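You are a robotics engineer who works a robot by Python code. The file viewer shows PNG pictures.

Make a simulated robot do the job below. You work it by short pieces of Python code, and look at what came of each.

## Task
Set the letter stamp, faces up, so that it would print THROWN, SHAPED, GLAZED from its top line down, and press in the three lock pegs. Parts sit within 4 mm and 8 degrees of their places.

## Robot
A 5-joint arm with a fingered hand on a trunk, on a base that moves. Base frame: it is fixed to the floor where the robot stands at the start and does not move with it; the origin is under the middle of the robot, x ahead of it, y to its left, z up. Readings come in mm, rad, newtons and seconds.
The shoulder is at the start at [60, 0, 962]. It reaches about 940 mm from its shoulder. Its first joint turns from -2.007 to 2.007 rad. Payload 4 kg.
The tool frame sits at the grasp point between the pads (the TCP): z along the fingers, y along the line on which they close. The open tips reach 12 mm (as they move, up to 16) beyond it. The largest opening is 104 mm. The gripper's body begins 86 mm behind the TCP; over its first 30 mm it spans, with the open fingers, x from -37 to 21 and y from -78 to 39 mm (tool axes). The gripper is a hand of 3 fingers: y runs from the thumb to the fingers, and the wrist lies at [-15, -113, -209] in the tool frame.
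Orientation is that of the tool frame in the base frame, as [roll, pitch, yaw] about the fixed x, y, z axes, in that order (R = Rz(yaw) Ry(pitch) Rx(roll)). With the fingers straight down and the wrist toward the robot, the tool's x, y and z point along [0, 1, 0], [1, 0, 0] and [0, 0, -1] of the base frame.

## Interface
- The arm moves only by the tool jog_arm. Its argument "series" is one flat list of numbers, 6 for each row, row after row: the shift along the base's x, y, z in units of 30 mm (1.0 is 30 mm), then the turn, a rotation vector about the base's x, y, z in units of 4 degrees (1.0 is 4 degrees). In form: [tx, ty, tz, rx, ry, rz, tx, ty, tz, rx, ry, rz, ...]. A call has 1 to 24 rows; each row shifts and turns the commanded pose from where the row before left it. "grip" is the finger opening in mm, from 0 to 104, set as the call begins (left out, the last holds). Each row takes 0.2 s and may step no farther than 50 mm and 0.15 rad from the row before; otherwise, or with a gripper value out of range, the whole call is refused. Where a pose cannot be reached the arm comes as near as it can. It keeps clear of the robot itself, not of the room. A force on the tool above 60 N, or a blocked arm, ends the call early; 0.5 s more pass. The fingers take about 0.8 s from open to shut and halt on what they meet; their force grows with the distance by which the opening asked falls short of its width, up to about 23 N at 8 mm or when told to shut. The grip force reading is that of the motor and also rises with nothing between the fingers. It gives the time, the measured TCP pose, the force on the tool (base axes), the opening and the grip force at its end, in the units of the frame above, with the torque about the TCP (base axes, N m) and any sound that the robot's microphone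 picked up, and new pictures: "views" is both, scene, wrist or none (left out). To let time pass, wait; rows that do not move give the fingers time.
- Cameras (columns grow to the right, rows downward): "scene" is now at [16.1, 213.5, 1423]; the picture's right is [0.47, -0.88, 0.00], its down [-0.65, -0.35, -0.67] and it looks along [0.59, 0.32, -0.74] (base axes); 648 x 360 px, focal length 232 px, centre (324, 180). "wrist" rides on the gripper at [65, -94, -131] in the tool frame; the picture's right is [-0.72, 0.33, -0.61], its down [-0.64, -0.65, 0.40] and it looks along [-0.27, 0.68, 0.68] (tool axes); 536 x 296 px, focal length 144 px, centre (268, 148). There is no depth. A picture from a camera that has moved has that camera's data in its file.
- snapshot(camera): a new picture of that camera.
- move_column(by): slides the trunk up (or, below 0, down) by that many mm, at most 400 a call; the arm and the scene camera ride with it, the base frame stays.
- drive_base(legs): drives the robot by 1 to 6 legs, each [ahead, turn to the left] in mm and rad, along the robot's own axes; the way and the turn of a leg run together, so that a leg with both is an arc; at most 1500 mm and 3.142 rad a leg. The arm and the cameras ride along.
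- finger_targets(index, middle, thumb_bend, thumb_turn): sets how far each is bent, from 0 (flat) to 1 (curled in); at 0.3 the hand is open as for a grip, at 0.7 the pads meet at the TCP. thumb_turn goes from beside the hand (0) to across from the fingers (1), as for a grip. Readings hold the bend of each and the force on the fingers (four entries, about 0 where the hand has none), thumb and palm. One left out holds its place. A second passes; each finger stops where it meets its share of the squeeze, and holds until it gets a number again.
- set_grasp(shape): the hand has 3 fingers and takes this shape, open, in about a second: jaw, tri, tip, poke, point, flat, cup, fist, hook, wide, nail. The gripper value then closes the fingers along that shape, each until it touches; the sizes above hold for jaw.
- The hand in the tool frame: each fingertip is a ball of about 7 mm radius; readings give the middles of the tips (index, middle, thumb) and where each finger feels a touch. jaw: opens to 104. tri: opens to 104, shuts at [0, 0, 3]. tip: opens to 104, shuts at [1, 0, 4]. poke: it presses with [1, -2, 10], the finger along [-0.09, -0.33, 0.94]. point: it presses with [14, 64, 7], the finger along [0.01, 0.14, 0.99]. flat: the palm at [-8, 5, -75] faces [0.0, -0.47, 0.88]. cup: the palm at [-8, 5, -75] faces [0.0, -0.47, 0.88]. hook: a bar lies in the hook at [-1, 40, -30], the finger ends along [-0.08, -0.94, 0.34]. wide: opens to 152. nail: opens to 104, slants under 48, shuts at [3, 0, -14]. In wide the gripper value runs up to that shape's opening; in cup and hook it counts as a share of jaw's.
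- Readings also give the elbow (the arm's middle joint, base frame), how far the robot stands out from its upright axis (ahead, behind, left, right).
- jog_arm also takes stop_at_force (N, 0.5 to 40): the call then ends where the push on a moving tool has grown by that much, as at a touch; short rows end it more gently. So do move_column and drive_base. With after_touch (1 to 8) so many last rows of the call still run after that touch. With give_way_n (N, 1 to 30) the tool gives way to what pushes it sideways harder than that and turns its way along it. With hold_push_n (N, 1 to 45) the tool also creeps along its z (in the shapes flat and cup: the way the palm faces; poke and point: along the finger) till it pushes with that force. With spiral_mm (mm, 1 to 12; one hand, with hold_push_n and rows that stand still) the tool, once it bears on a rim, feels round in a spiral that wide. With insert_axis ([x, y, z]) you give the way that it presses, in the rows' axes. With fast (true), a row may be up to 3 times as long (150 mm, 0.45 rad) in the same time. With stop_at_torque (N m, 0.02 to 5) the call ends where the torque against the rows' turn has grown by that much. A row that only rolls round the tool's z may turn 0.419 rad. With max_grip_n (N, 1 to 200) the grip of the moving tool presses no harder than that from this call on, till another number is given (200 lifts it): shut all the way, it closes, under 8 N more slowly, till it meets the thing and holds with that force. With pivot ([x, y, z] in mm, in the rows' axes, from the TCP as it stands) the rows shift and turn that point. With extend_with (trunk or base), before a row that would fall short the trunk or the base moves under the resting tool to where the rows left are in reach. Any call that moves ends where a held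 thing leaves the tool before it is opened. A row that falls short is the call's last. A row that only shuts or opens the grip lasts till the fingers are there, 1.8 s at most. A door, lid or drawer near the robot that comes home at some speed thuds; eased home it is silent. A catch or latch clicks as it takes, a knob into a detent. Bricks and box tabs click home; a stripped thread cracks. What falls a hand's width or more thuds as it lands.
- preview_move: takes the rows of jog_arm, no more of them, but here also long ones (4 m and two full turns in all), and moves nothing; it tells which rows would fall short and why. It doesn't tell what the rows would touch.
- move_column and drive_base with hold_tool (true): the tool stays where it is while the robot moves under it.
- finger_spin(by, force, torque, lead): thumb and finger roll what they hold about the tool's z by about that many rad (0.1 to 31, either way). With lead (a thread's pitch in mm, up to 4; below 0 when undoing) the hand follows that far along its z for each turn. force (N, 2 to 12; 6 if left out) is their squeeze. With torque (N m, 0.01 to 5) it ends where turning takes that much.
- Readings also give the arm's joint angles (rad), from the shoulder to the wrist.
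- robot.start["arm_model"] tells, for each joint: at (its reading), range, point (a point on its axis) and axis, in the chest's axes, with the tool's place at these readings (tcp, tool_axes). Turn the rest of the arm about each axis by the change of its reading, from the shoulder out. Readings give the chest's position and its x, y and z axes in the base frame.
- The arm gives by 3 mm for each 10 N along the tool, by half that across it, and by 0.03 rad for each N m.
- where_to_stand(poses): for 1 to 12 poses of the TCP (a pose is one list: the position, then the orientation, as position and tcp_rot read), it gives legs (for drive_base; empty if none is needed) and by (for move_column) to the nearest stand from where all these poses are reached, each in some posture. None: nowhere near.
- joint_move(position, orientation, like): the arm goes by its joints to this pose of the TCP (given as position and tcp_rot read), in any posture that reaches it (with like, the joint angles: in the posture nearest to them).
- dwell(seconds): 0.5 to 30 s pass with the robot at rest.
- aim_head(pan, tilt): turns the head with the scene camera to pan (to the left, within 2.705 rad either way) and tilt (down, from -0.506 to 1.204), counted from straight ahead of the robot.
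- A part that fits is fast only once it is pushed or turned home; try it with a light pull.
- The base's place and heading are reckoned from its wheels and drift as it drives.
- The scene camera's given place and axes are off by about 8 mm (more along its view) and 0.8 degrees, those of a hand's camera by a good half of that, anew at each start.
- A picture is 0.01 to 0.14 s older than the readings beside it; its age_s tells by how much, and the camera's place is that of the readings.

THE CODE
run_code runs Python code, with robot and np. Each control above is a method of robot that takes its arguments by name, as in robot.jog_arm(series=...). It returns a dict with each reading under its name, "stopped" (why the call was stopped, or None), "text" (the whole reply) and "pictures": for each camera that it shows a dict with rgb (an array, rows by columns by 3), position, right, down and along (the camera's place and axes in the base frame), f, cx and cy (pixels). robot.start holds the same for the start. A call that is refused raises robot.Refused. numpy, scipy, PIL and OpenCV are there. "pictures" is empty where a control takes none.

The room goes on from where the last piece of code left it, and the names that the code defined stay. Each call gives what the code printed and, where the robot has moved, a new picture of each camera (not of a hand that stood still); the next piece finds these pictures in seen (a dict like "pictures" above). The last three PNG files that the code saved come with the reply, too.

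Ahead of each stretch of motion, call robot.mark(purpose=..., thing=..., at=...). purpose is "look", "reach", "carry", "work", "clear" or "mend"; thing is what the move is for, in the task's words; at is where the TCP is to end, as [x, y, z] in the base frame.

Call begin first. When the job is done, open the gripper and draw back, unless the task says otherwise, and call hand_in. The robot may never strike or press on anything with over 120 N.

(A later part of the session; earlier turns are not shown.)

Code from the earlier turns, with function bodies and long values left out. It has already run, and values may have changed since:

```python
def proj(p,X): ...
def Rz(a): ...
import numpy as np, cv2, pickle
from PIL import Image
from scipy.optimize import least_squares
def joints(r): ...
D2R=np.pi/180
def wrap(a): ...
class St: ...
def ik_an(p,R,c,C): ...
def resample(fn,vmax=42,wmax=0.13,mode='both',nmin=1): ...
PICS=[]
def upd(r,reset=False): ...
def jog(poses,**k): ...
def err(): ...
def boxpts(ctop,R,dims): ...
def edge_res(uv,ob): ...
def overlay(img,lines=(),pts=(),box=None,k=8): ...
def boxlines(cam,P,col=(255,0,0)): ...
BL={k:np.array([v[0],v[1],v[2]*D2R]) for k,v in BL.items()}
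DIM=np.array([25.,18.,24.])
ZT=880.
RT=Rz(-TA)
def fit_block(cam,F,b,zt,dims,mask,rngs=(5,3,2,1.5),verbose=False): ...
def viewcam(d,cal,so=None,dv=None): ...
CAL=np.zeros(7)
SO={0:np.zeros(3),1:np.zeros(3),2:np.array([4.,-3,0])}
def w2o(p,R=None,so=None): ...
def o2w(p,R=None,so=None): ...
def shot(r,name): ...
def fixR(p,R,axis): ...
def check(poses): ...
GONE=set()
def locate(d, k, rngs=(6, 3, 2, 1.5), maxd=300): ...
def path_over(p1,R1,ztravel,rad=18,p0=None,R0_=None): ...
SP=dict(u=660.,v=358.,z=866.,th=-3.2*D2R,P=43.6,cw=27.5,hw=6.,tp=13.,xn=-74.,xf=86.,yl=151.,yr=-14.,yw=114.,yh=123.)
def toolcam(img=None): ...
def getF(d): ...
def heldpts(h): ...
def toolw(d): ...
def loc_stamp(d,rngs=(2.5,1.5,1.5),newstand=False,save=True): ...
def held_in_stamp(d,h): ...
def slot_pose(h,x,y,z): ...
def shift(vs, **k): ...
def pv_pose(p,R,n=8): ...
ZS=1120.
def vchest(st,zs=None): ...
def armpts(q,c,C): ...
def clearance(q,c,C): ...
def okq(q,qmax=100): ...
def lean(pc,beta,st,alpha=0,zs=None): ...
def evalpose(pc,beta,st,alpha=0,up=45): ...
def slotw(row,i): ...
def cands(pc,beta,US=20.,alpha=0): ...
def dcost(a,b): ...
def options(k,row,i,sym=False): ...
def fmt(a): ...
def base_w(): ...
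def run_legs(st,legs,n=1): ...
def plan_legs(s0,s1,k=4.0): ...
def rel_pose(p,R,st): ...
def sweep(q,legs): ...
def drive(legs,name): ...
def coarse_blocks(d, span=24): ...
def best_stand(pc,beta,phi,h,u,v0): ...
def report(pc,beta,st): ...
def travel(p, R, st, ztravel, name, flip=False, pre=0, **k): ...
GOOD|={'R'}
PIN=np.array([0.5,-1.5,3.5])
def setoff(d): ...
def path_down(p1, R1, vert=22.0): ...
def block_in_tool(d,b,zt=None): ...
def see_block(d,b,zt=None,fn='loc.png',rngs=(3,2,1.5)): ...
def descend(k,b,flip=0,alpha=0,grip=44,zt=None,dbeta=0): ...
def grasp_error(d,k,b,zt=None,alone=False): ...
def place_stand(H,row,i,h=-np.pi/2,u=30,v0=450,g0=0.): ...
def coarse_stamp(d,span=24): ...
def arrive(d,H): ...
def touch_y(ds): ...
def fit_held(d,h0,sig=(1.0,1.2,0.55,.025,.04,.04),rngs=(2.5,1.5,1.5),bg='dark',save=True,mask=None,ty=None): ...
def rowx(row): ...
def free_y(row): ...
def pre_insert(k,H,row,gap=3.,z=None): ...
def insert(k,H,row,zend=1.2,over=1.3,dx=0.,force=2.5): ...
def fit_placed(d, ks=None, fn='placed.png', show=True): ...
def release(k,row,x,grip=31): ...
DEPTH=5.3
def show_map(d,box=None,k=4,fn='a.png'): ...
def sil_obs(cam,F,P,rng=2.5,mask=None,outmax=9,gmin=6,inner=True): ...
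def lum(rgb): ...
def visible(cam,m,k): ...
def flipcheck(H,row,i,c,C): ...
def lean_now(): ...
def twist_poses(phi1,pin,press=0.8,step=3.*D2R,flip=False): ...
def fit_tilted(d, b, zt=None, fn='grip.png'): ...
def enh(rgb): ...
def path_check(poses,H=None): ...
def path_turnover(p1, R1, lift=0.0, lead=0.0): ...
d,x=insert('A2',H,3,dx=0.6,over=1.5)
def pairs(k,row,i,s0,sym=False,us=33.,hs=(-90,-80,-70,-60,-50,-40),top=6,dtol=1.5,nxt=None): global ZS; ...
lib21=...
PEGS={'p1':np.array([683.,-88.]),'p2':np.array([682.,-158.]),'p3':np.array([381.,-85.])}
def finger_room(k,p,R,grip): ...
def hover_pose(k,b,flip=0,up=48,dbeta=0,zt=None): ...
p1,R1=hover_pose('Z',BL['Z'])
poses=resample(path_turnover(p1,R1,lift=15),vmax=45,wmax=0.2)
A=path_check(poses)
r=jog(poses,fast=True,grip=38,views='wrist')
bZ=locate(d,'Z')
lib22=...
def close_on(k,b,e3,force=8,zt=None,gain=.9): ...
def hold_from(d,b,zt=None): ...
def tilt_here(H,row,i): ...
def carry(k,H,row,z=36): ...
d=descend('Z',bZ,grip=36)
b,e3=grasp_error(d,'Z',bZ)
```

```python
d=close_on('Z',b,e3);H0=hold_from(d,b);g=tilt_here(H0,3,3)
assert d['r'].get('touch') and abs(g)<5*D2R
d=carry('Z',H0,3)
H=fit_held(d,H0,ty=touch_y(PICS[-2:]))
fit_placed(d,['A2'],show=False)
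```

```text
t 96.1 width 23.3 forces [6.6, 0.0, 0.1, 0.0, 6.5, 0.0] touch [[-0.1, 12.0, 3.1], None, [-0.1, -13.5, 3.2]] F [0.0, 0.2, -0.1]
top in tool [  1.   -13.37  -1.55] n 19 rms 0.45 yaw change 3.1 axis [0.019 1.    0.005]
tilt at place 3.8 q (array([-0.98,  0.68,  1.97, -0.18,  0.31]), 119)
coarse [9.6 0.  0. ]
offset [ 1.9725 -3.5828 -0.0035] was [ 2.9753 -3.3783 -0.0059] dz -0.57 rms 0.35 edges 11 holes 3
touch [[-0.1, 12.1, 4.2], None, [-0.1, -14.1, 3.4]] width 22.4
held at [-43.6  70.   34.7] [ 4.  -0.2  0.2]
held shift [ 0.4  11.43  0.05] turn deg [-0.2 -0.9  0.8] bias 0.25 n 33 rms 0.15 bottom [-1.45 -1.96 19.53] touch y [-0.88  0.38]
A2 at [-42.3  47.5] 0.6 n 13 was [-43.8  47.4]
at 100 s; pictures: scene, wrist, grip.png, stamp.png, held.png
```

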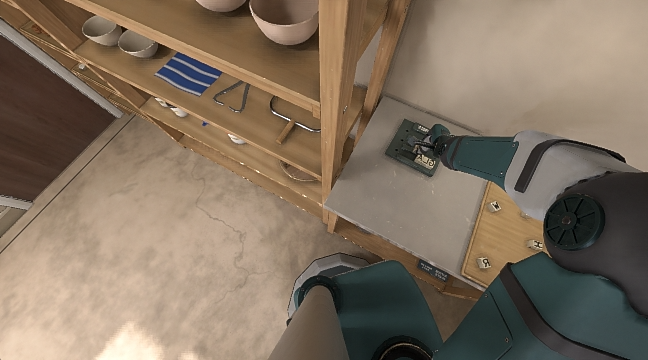

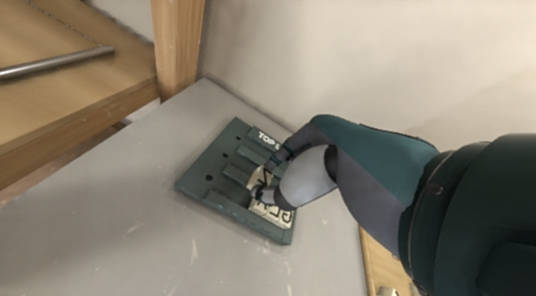

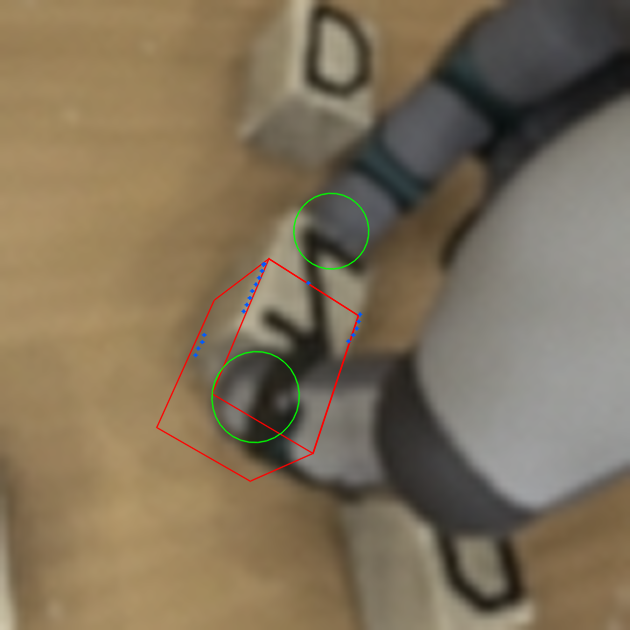

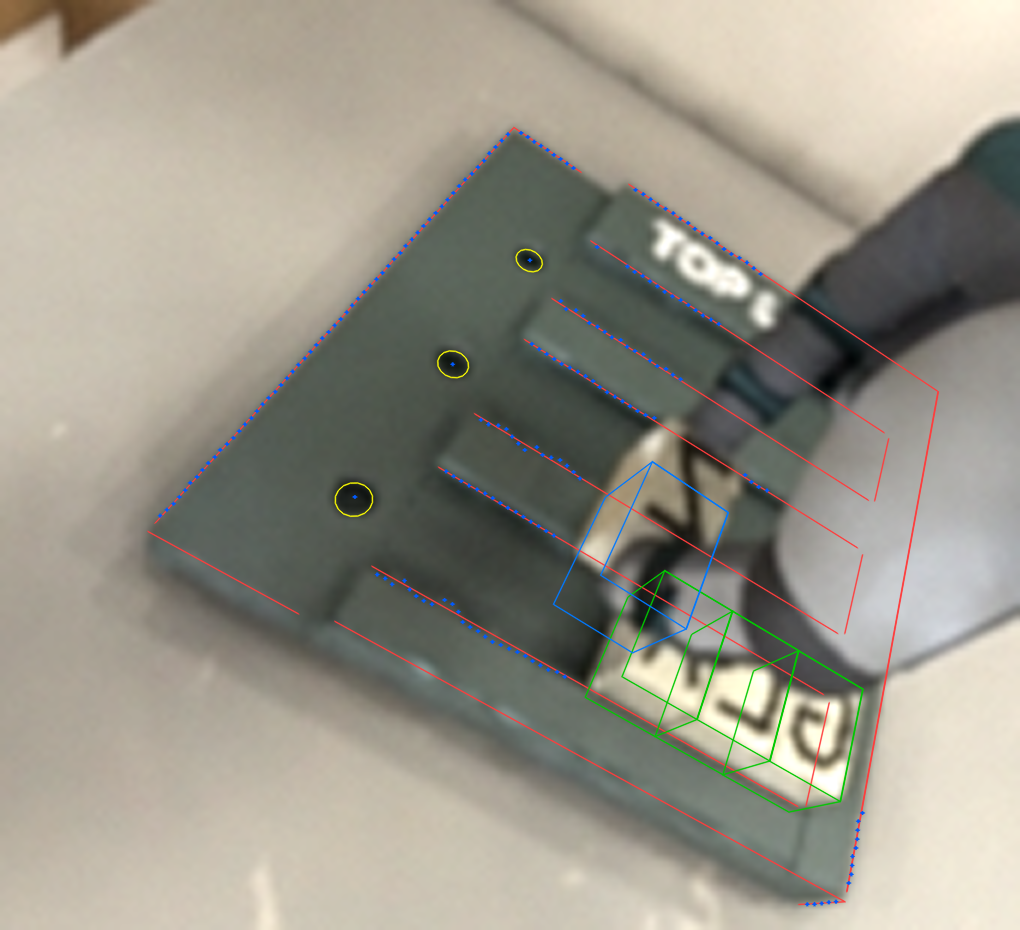

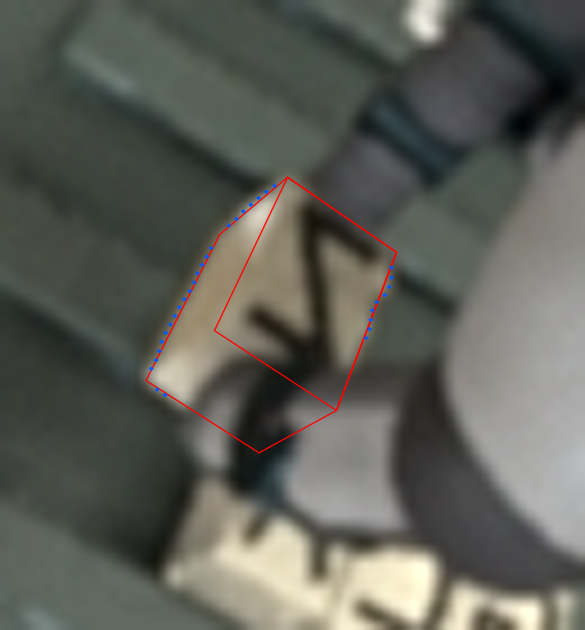

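```python
lib23=r'''
def hold_from(d,b,zt=None):
    top,Rb=block_in_tool(d,b,zt);ty=touch_y([d]);y0=top[1]
    if ty: top[1]=ty[0]
    h=(top+Rb@[0,0,-DIM[2]],Rb);tips=np.array(d['r']['fingertips']);ct=toolcam()
    print('top in tool',top.round(2),'y before grip',round(y0,2),'axis',Rb[:,0].round(3))
    Image.fromarray(overlay(d['pics']['wrist']['rgb'],boxlines(ct,heldpts(h)),[],(225,140,305,220),7)).save('grip.png')
    return h
'''
open('lib23.py','w').write(lib23);exec(lib23)
dg=[q for q in PICS if q['name']=='Z_grip'][-1];so=SO[St.stand].copy();SO[St.stand]=np.array([2.9753,-3.3783,-0.0059]);H0=hold_from(dg,b);SO[St.stand]=so
H=fit_held(d,H0,ty=touch_y(PICS[-2:]));d['held']=H;loc_stamp(d,save=False)
d=pre_insert('Z',H,3)
H=fit_held(d,H0,ty=touch_y(PICS[-3:]));print(held_in_stamp(d,H))
```

```text
top in tool [ 1.36 -0.75 -1.48] y before grip -1.67 axis [-0.008  1.     0.001]
held shift [-0.11 -0.37  0.4 ] turn deg [ 0.7 -1.1  0. ] bias 0.28 n 34 rms 0.17 bottom [-1.66 -1.38 19.94] touch y [-0.88  0.38]
offset [ 1.9764 -3.5831 -0.0035] was [ 1.9725 -3.5828 -0.0035] dz -0.57 rms 0.36 edges 11 holes 3
read-cmd [-1.2  0.4  0. ] [0.0014 0.0013 0.0005] fk-cmd [-1.2 -0.9  0. ] [ 0.0003 -0.0011 -0.0002]
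offset [ 2.2577 -3.5292 -0.0045] was [ 1.9764 -3.5831 -0.0035] dz -0.82 rms 0.42 edges 11 holes 3
held at [-44.5  70.7  11. ] [ 2.5 -0.  -0. ] aim -43.8 69.3 F [ 0.54 -0.29 -0.2 ] [[0.0, 12.0, 3.2], None, [0.3, -13.7, 3.2]]
held shift [-0.44 -0.38  0.53] turn deg [ 1.2  0.6 -0.1] bias 0.26 n 29 rms 0.2 bottom [-1.47 -1.52 20.13] touch y [-0.87  0.33]
(array([-44.68366042,  70.90326103,  10.8250129 ]), array([4.2169873 , 0.38671843, 0.13411462]))
at 100 s; pictures: scene, wrist, grip.png, stamp.png, held.png
```

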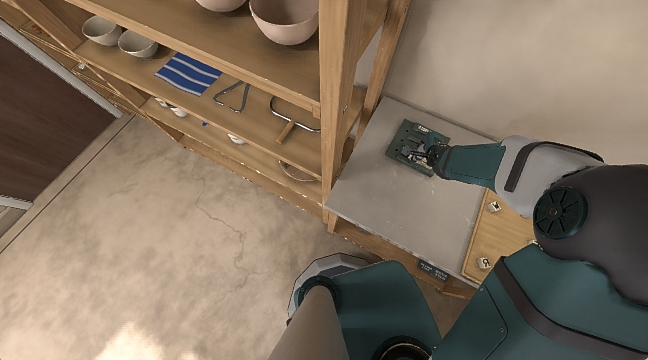

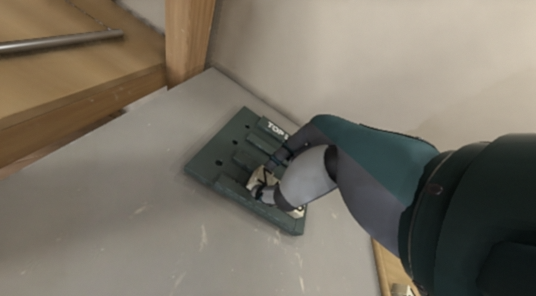

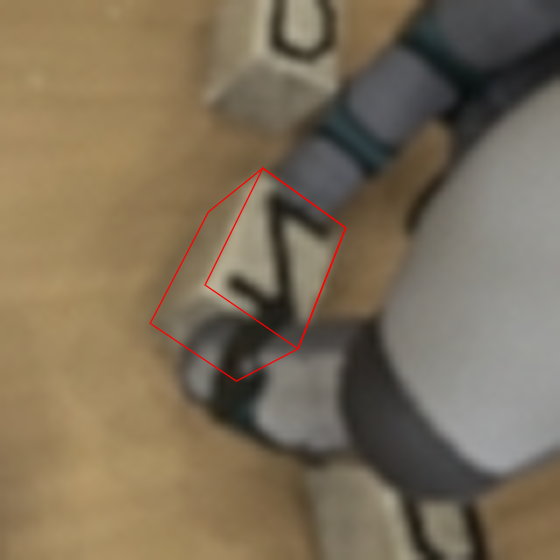

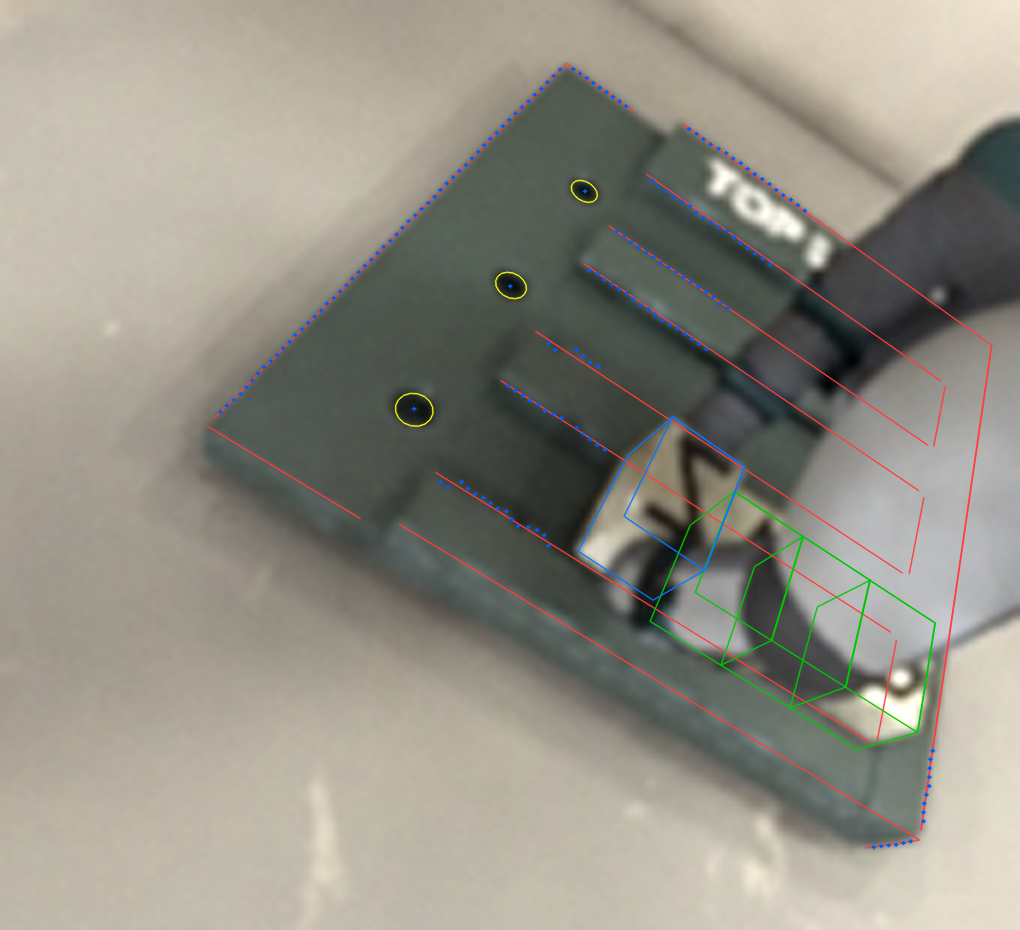

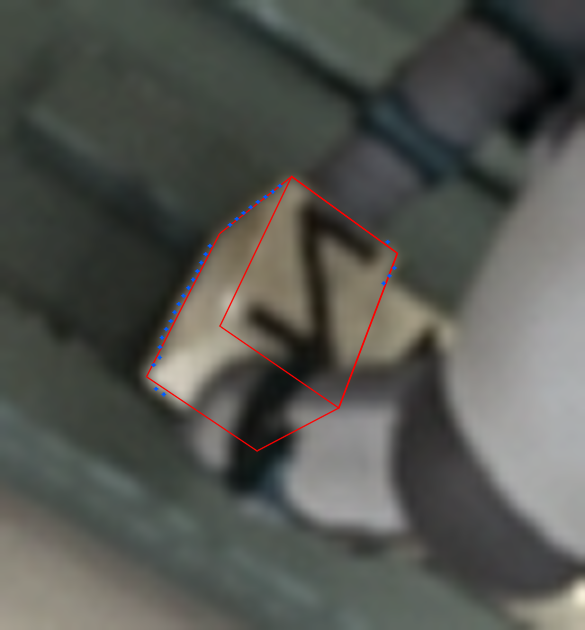

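```python
H=fit_held(PICS[-2],H0,ty=touch_y(PICS[-3:]),save=False)
d,x=insert('Z',H,3,dx=1.0,over=1.3)
```

```text
held shift [-0.12 -0.32  0.42] turn deg [ 0.8 -1.1  0. ] bias 0.28 n 34 rms 0.17 bottom [-1.67 -1.34 19.96] touch y [-0.87  0.33]
offset [ 1.9202 -4.058  -0.0045] was [ 2.2577 -3.5292 -0.0045] dz 0.47 rms 0.33 edges 11 holes 3
rows 7 held at [-43.1  65.7   1.3] [1.8 0.1 0.1] aim -42.8 67.1 F [1.74 1.42 0.8 ] [7.5, 0.1, 0.0, 0.1, 6.5, 0.1] [[0.8, 12.5, 4.0], None, [0.5, -14.1, 3.3]]
at 102 s; pictures: scene, wrist, stamp.png
```

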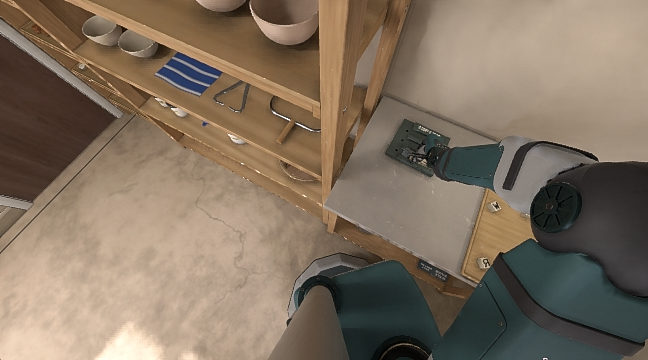

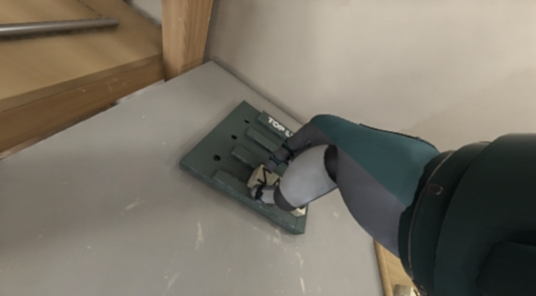

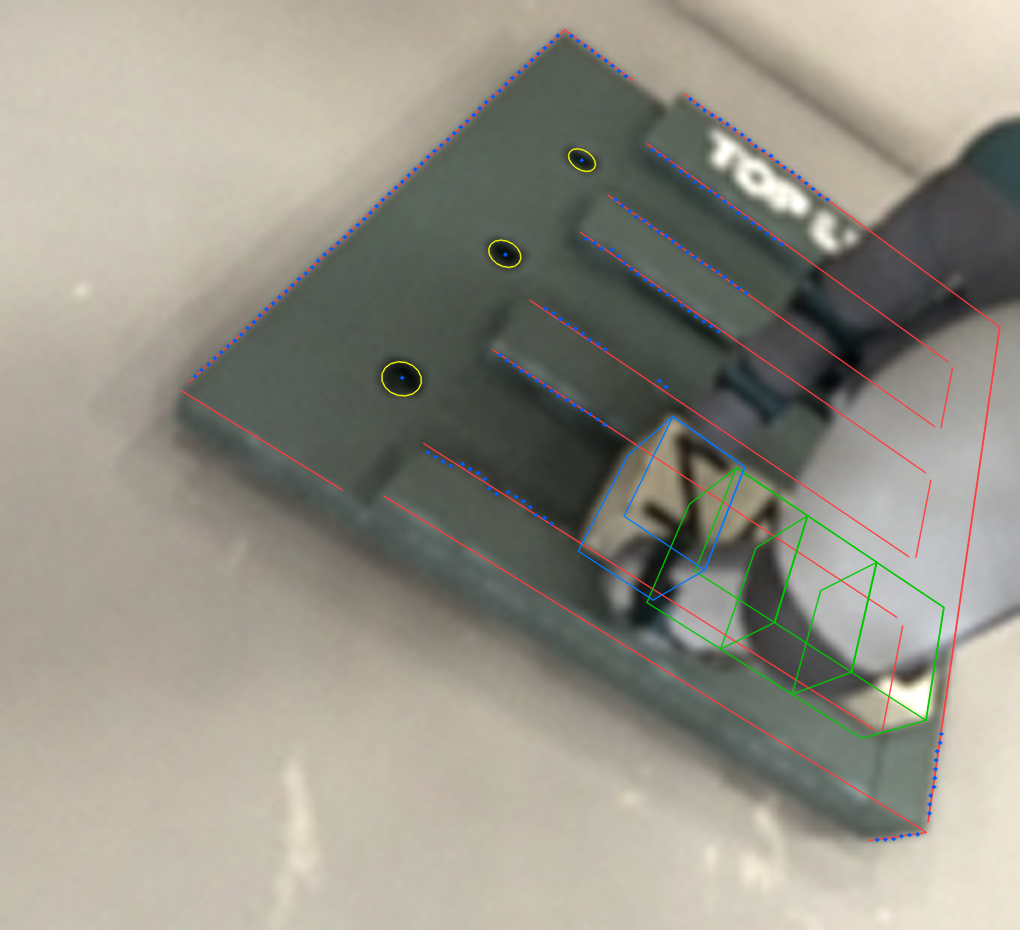

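```python
d=release('Z',3,x)
b=BL['E2'];ZS=St.c[2]
for db in(0,-6,-9,-12):
    p,R,ph=lean(np.r_[b[:2],ZT-DEPTH],b[2]+db*D2R,base_w());q=ik_an(p,R,*vchest(base_w()));print(db,round(ph/D2R,1),q.round(2))
print(lean(slotw(3,4),SP['th'],base_w())[2]/D2R,lean(slotw(3,5),SP['th']+np.pi,base_w())[2]/D2R)
```

```text
{'stopped': None, 'time_s': 104.5, 'width': 31.9, 'wrist_force': [-0.1, -0.1, 0.0]}
offset [ 1.67   -3.9482 -0.0066] was [ 1.9202 -4.058  -0.0045] dz 0.04 rms 0.3 edges 11 holes 3
Z at [-42.7  64.6] -0.1 n 14 was [-43.8  66.3]
0 0.4 [-0.16  0.77  1.77  1.24 -3.13]
-6 5.6 [-0.17  0.78  1.76  1.25 -2.98]
-9 8.2 [-0.18  0.79  1.75  1.26 -2.91]
-12 11.0 [-0.19  0.81  1.73  1.27 -2.83]
11.66868951702063 18.570276208317654
at 104 s; pictures: scene, wrist, placed.png
```

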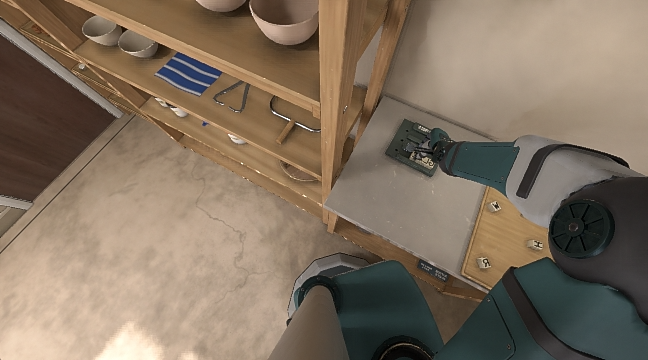

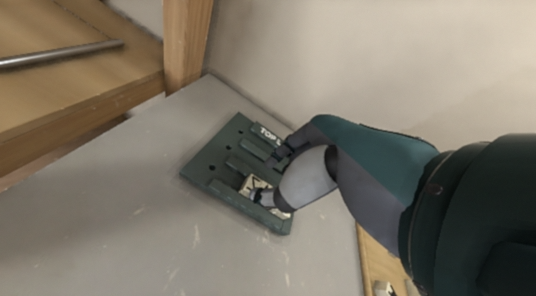

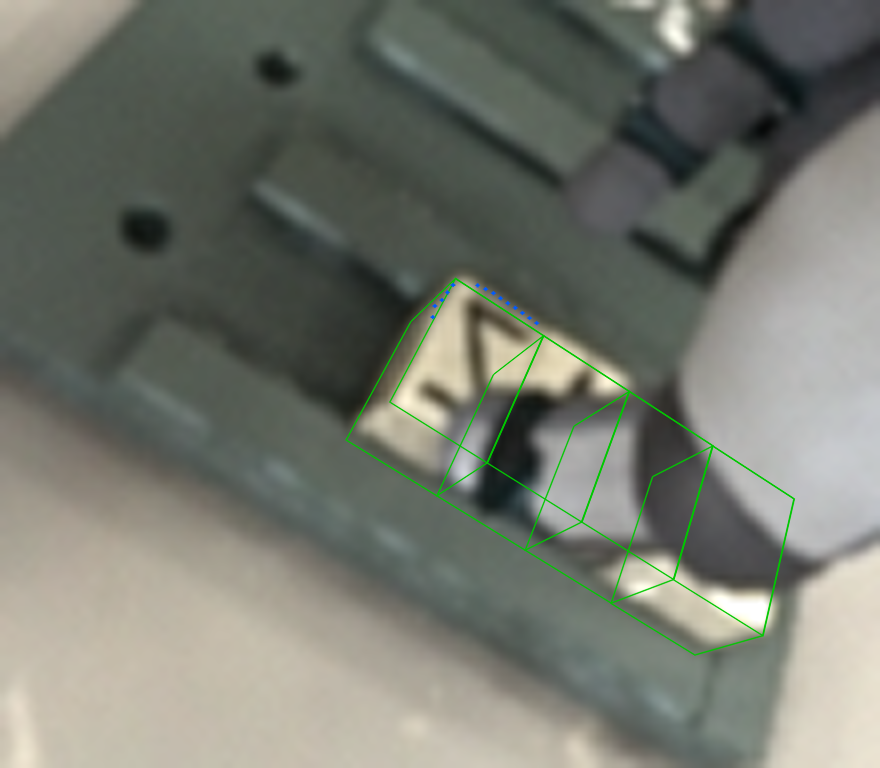

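```python
DB=-7*D2R
p1,R1=hover_pose('E2',BL['E2'],dbeta=DB)
robot.mark(purpose='reach',thing='letter E',at=w2o(np.r_[BL['E2'][:2],ZT-1]).round().tolist())
poses=resample(path_turnover(p1,R1,lift=22),vmax=45,wmax=0.2);A=path_check(poses);print(len(poses),A[:,0].min(),A[:,1].min());print(A[::3].round(2))
assert len(poses)<=24 and check(poses) and A[:,0].min()>20 and A[:,1].min()>905
r=jog(poses,fast=True,grip=42,views='wrist');err();d=shot(r,'E2_hover')
bE=locate(d,'E2');show_map(d)
```

```text
lean 6.5 room {36: [(14.8, 'E1'), (41.9, 'R'), (90.4, 'S')], 44: [(12.3, 'E1'), (41.9, 'R'), (87.8, 'S')]}
18 122.82783805448253 910.995455740357
[[122.83 911.   614.57 417.08  -0.98   0.57   2.02  -0.11   0.23]
 [163.82 916.74 581.38 368.88  -0.93   0.51   2.01   0.15  -0.2 ]
 [227.46 918.02 535.89 302.84  -0.85   0.47   1.98   0.45  -0.79]
 [247.24 917.68 487.63 232.77  -0.73   0.47   1.97   0.72  -1.41]
 [254.03 918.41 434.8  156.06  -0.53   0.52   1.94   0.99  -2.1 ]
 [274.63 918.96 383.85  82.09  -0.27   0.64   1.82   1.27  -2.76]]
read-cmd [ 2.  -0.7  1.4] [ 0.0022  0.0008 -0.0027] fk-cmd [ 2.  -2.6  1.6] [ 0.0016  0.0009 -0.0037]
stand offset [ 0.2665 -0.6758  0.0044] dz -2.52 rms 0.35 ['E2']
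E2 fit [366.9  56.9] 142.1 n 56 rms 0.2 map [366.8  56.9] 141.8
at 109 s; pictures: scene, wrist, loc.png, a.png
```

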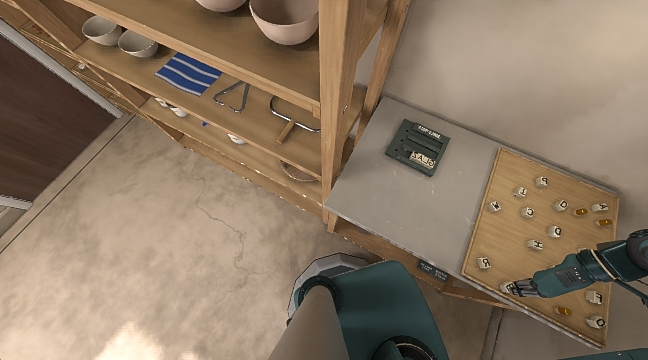

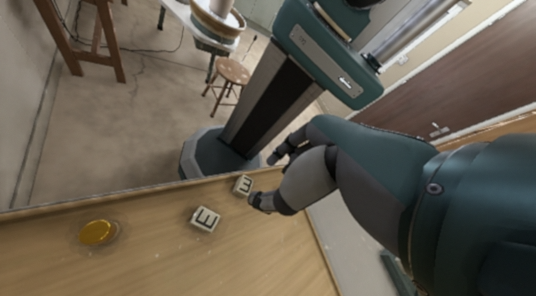

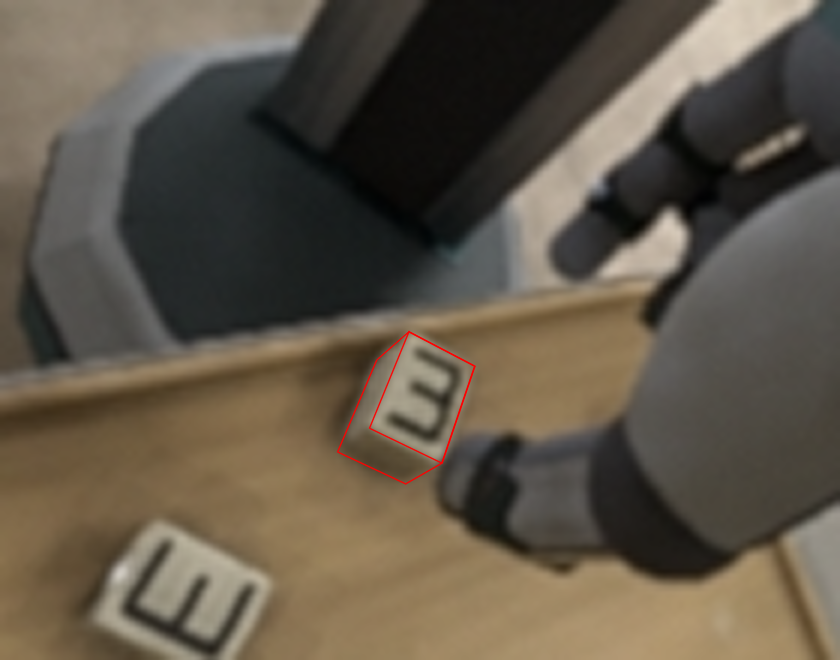

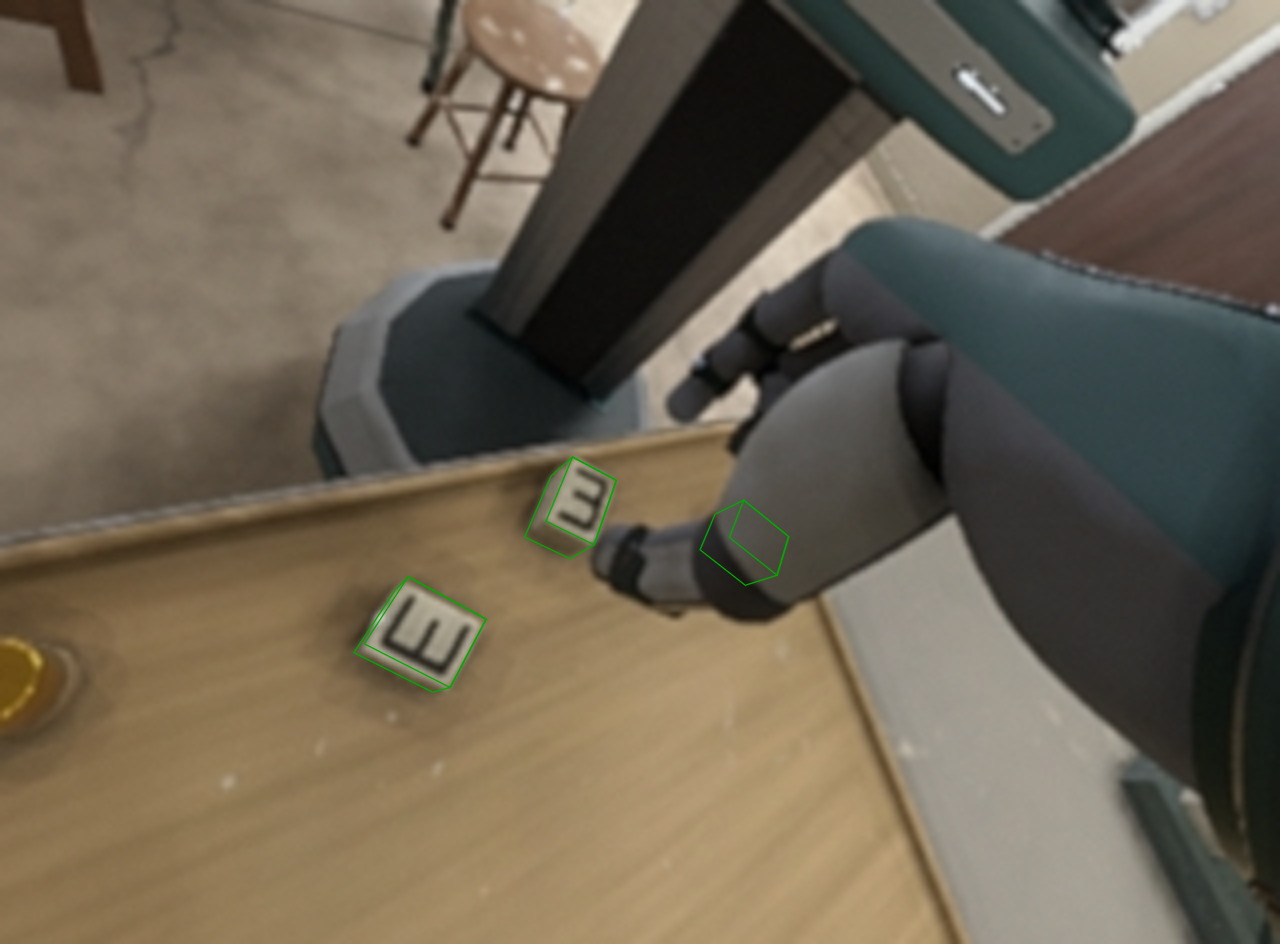

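```python
lib24=r'''
def locate(d,k,rngs=(6,3,2,1.5),maxd=300,same=False):
    F,m=getF(d);so=SO[d['stand']].copy();dv=np.zeros(6);so0=so.copy();bias=0.
    cam=viewcam(d,CAL,so)
    ks=[j for j in BL if j not in GONE and visible(cam,m,j) and np.linalg.norm(np.r_[BL[j][:2],ZT]-cam['position'])<maxd and (j in GOOD or j==k)]
    for rng in rngs:
        cam=viewcam(d,CAL,so,dv);obs=[(boxpts(np.r_[BL[j][:2],ZT],Rz(BL[j][2]),DIM),j) for j in ks];obs=[(P,sil_obs(cam,F,P,rng,m),j) for P,j in obs];obs=[o for o in obs if len(o[1])>8]
        def f(x):
            c=viewcam(d,CAL,x[:3],np.r_[0,0,x[3:6],0]);res=[]
            for P,ob,j in obs:
                e=edge_res(proj(c,P),ob)-x[6];res.append(np.sign(e)*np.sqrt(2*0.09*(np.sqrt(1+e*e/0.09)-1))/0.27/np.sqrt(max(1,len(e)/6)))
            return np.concatenate(res+[(x[:3]-so0)/([1.5,1.5,.003] if same else [15,15,.012]),x[3:6]/[.6,.0012,.0012],[x[6]/.2]])
        o=least_squares(f,np.r_[so,dv[2:5],bias],x_scale=[1,1,.005,1,.002,.002,.2]);so=o.x[:3];dv=np.r_[0,0,o.x[3:6],0];bias=o.x[6]
    SO[d['stand']]=so;d['dv']=dv;d['use']=[o_[2] for o_ in obs];d['so']=so.copy()
    cam=viewcam(d,CAL,so,dv);b,ob,e=fit_block(cam,F,BL[k],ZT,DIM,m,rngs=(3,2,1.5))
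    L=sum([boxlines(cam,P,(0,160,0)) for P,_,j in obs if j!=k],[])
    if b is not None: L+=boxlines(cam,boxpts(np.r_[b[:2],ZT],Rz(b[2]),DIM))
    uv=proj(cam,np.r_[BL[k][:2],ZT])
    Image.fromarray(overlay(d['pics']['wrist']['rgb'],L,[],(uv[0]-70,uv[1]-65,uv[0]+70,uv[1]+45),6)).save('loc.png')
    print('stand offset',so.round(4),'dz',dv[2].round(2),'bias',round(bias,2),'rms',np.sqrt(np.mean(o.fun**2)).round(2),d['use'])
    if b is not None: print(k,'fit',b[:2].round(1),round(b[2]/D2R,1),'n',len(ob),'rms',round(e,2),'map',BL[k][:2].round(1),round(BL[k][2]/D2R,1))
    return b
def grasp_error(d,k,b,zt=None,alone=False):
    zt=ZT if zt is None else zt
    if not alone:
        b2=locate(d,k,rngs=(3,2,1.5),maxd=260,same=True);b=b if b2 is None else b2
    b,n,e=see_block(d,b,zt);p,R=toolw(d)
    e3=np.r_[b[:2],zt-DEPTH]-(p+R@PIN);y=R[:,1]
    print('pinch error (along, across, up)',(Rz(-np.arctan2(y[1],y[0]))@e3).round(2),'yaw',round(wrap(2*(b[2]-np.arctan2(y[1],y[0])))/2/D2R,1),'n',n,'rms',round(e,2))
    return b,e3
'''
open('lib24.py','w').write(lib24);exec(lib24)
SO[St.stand]=np.array([2.2,-3.6,-0.0058])
bE=locate(d,'E2',same=True);BL['E2']=bE
cam=viewcam(d,CAL,SO[St.stand],d['dv']);F,m=getF(d)
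b1,ob,e=fit_block(cam,F,BL['E1'],ZT,DIM,m,rngs=(5,3,2,1.5));print('E1',b1[:2],b1[2]/D2R,len(ob),e);BL['E1']=b1;GOOD|={'E1'}
d=descend('E2',bE,dbeta=DB,grip=42)
b,e3=grasp_error(d,'E2',bE)
```

```text
stand offset [ 2.0424 -4.2489 -0.0053] dz -0.12 bias 0.17 rms 0.24 ['E2']
E2 fit [366.8  56.7] 141.2 n 56 rms 0.29 map [366.8  56.9] 141.8
E1 [391.70290694   0.04226767] 47.88307415017375 38 0.2559604117755509
read-cmd [-1.   2.6 -2. ] [0.0034 0.0035 0.0045] fk-cmd [ 0.   0.  -1.6] [0.004  0.0006 0.0045]
stand offset [ 2.8212 -3.9635 -0.0025] dz 0.39 bias 0.09 rms 0.38 ['E1', 'E2']
E2 fit [367.2  56.5] 141.9 n 50 rms 0.29 map [366.8  56.7] 141.2
pinch error (along, across, up) [-0.35  1.41  1.23] yaw 7.2 n 50 rms 0.29
at 110 s; pictures: scene, wrist, loc.png
```

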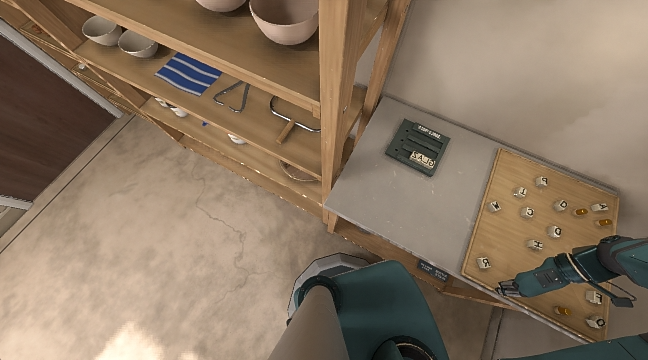

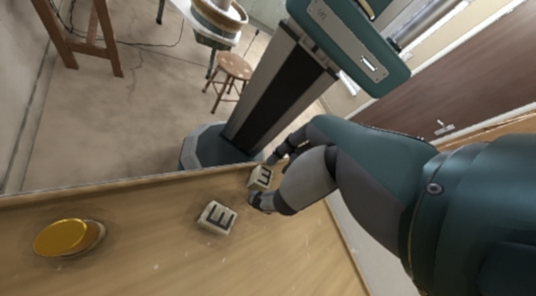

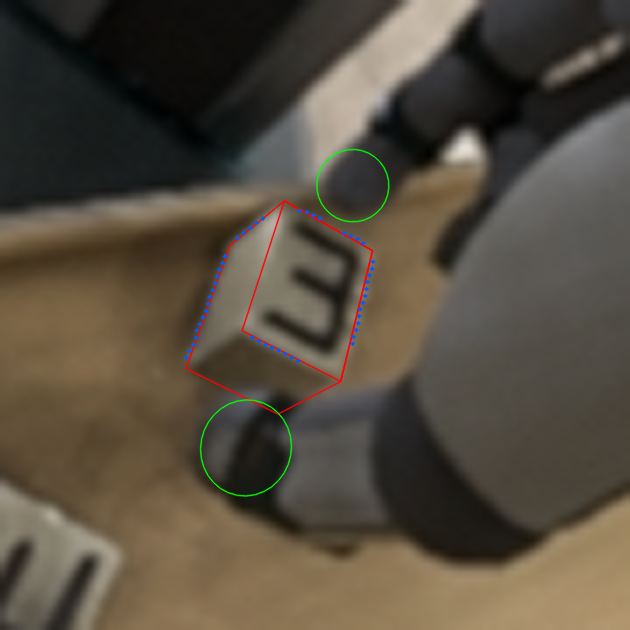

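```python
lib25=r'''
def lean_needed(b,row,i,st=None,g0=-1.2*D2R,flip=None):
    # lean at the pick after which the block arrives at its place with tilt g0
    p,R=toolw(PICS[-1]);y=R[:,1];ob=wrap(np.arctan2(y[1],y[0])-b[2]);pos=slotw(row,i)
    st=base_w() if st is None else st
    ph=lean(pos,SP['th']+ob,st,zs=St.c[2])[2]
    return ph-g0*np.sign(np.cos(ob)),ob
def twist(k,b,phi1,push=3.):
    d=PICS[-1];ph0,al,b0=lean_now();t=d['r']['touch'];pin=np.array([.3,(t[0][1]+t[2][1])/2,3.5]);q=joints(d['r'])
    poses=twist_poses(phi1,pin,press=0.3,step=3.5*D2R,flip=abs(q[4])>1.57);poses+=[poses[-1]]
    yaw=wrap(np.arctan2(poses[-1][1][1,1],poses[-1][1][0,1])-b0);print('lean',round(ph0/D2R,1),'->',round(phi1/D2R,1),'turn',round(yaw/D2R,1),'rows',len(poses))
    assert check(poses);robot.mark(purpose='work',thing='letter '+k[0],at=St.p.round().tolist());z0=d['fp'][0][2];dz=d['dv'][2]
    r=jog(poses,hold_push_n=push,insert_axis=[0,0,-1],views='wrist');d=shot(r,k+'_twist');d['dv'][2]=dz
    print([l for l in r['text'].split('\n') if not any(l.startswith(a) for a in('joint','elbow','trunk','robot','stands','chest','head','shape','bend','tcp_rot'))],'sank',round(z0-d['fp'][0][2],1))
    return d,np.r_[b[:2],b[2]+yaw]
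def top_fit(d,b,zt=None,fn='loc.png'):
    # fit of a gripped block that stands on the board: the touches fix it along the pinch
    zt=ZT if zt is None else zt;cam=viewcam(d,CAL,SO[d['stand']],d['dv']);F,m=getF(d);p,R=toolw(d);ty=touch_y([d])
    P=lambda x:boxpts(np.r_[x[:2],zt],Rz(x[2]),DIM);x=b.copy()
    for rng in(2.5,1.5,1.5):
        ob=sil_obs(cam,F,P(x),rng,m);ob=ob[(ob[:,0]%2==1)&(ob[:,1]%2==1)|(rng<2)]
        f=lambda z:np.r_[edge_res(proj(cam,P(z)),ob) if len(ob) else [],(z-b)*[.15,.15,4],((R.T@(np.r_[z[:2],zt-5]-p))[1]-ty[0]+.6)*1.2]
        o=least_squares(f,x,loss='soft_l1',f_scale=.25,x_scale=[1,1,.05]);x=o.x
    print('block',x[:2].round(1),round(x[2]/D2R,1),'expected',b[:2].round(1),round(b[2]/D2R,1),'n',len(ob),'rms',np.sqrt(np.mean(o.fun**2)).round(2))
    Image.fromarray(overlay(np.clip((d['pics']['wrist']['rgb']-25.)*1.5,0,255).astype(np.uint8),boxlines(cam,P(x)),ob[:,2:4],(232,148,298,214),10)).save(fn);return x
'''
open('lib25.py','w').write(lib25);exec(lib25)
d=close_on('E2',b,e3,force=3.5)
b=top_fit(d,b,fn='a.png')
phi1,ob=lean_needed(b,3,4);print(phi1/D2R,ob/D2R)
d,b2=twist('E2',b,phi1)
b2=top_fit(d,b2)
```

```text
t 110.9 width 19.1 forces [2.2, 0.0, 0.0, 0.0, 2.1, 0.0] touch [[-0.8, 11.7, 5.3], None, [0.7, -14.9, 2.9]] F [0.3, 0.0, 0.2]
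block [366.8  56.6] 139.6 expected [367.2  56.4] 141.8 n 30 rms 0.3
17.060668991801553 -5.007197659422346
lean 6.9 -> 17.1 turn -10.9 rows 5
['time_s: 112.2', 'position: [316.6, 193.0, 880.2]', 'wrist_force: [0.1, -0.1, 3.4]', 'moment: [0.0, 0.0, 0.03]', 'width: 17.0', 'finger_force: 2.9', 'finger forces: [4.8, 0.0, 0.1, 0.0, 4.8, 0.1]', 'fingertips: [[-0.3, 16.9, 5.2], [-7.9, -2.1, -54.7], [0.4, -20.2, 3.3]]', 'touch: [[-0.7, 12.4, 5.3], -, [0.1, -15.0, 4.5]]'] sank 0.6
block [367.2  56.3] 131.0 expected [366.8  56.6] 128.7 n 27 rms 0.25
at 112 s; pictures: scene, wrist, a.png, loc.png
```

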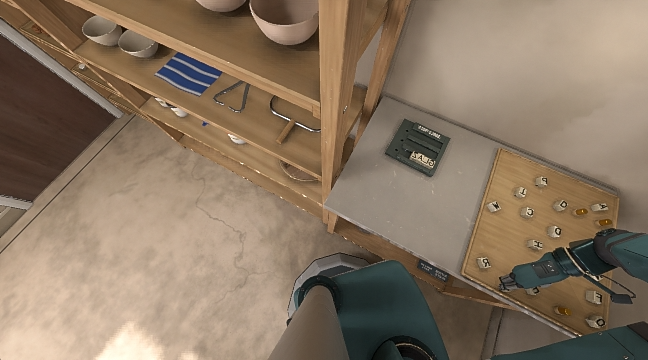

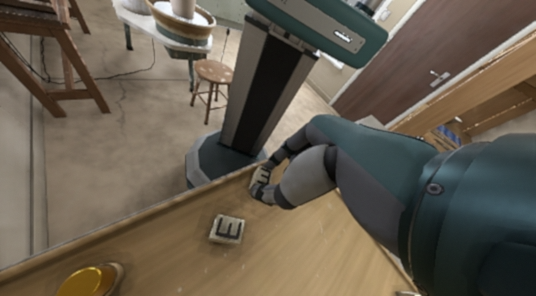

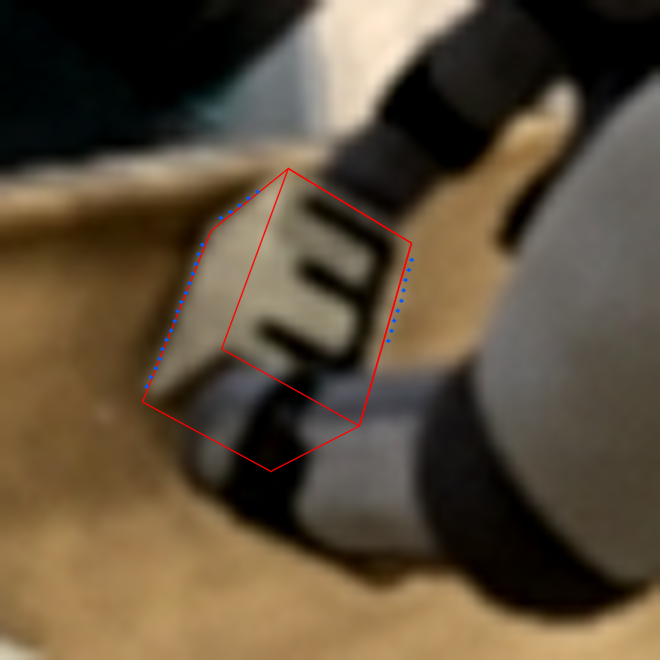

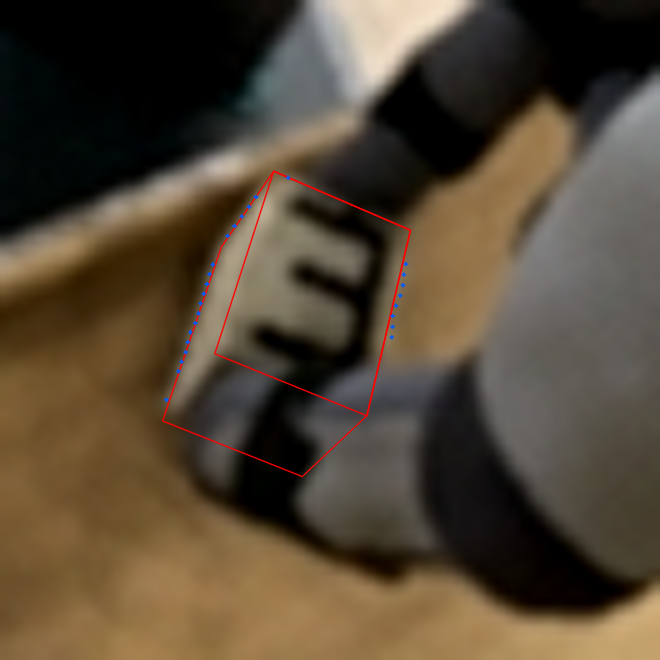

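```python
lib26=r'''
def carry_turn(k,H,row,z=36,lift=25):
    GONE.add(k);St.off=np.zeros(3)
    p1,R1,g=slot_pose(H,rowx(row),free_y(row)+9.5+5,z)
    robot.mark(purpose='carry',thing='letter '+k[0],at=(p1-[0,0,z]).round().tolist())
    return turn_to(k+'_above',p1,R1,H,lift)
def turn_to(name,p1,R1,H,lift=20,first=True,**k):
    p0,R0_=St.p.copy(),St.R.copy();head=[(p0,R0_)]+[(p0+[0,0,z_],R0_) for z_ in(6,22,42)] if first else []
    if first: St.p=head[-1][0]
    poses=resample(path_turnover(p1,R1,lift=lift),vmax=48,wmax=0.215,mode='out' if first else 'both');St.p=p0
    A=path_check(poses,H);poses=head+poses;print('rows',len(poses),'clear',A[:,0].min().round(),'lowest',A[:,1].min().round())
    assert len(poses)<=24 and check(poses) and A[:,0].min()>20 and A[:,1].min()>896
    r=jog(poses,fast=True,views='wrist',**k);assert r['stopped'] is None
    return shot(r,name)
'''
open('lib26.py','w').write(lib26);exec(lib26)
H0=hold_from(d,b2);g=tilt_here(H0,3,4);assert abs(g)<4*D2R
GONE.add('E2');p1,R1,g=slot_pose(H0,rowx(3),free_y(3)+9.5+5,36)
robot.mark(purpose='carry',thing='letter E',at=(p1-[0,0,36]).round().tolist())
d=turn_to('E2_above',p1,R1,H0,lift=20,grip=0,max_grip_n=8)
arrive(d,H0);H=fit_held(d,H0,ty=touch_y(PICS[-1:]))
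```

```text
top in tool [ 2.21 -1.3  -0.9 ] y before grip -1.87 axis [0.121 0.992 0.036]
tilt at place 0.8 q (array([-1.01,  0.68,  2.02, -0.26,  0.49]), 107)
rows 19 clear 103.0 lowest 904.0
coarse [ 9.4 -1.5  0. ]
offset [ 1.7537 -4.2161 -0.0053] was [ 4.3212 -3.9635 -0.0025] dz 0.28 rms 0.42 edges 11 holes 3
touch [[-0.2, 12.0, 3.9], None, [1.3, -14.0, 3.1]] width 18.6
held at [-45.1  91.5  35.4] [ 1.3  0.  -0.2]
held shift [-0.1  -0.11  0.34] turn deg [0.3 4.  1.9] bias 0.31 n 30 rms 0.28 bottom [-2.92 -1.6  20.05] touch y [-1.    0.49]
at 116 s; pictures: scene, wrist, grip.png, stamp.png, held.png
```

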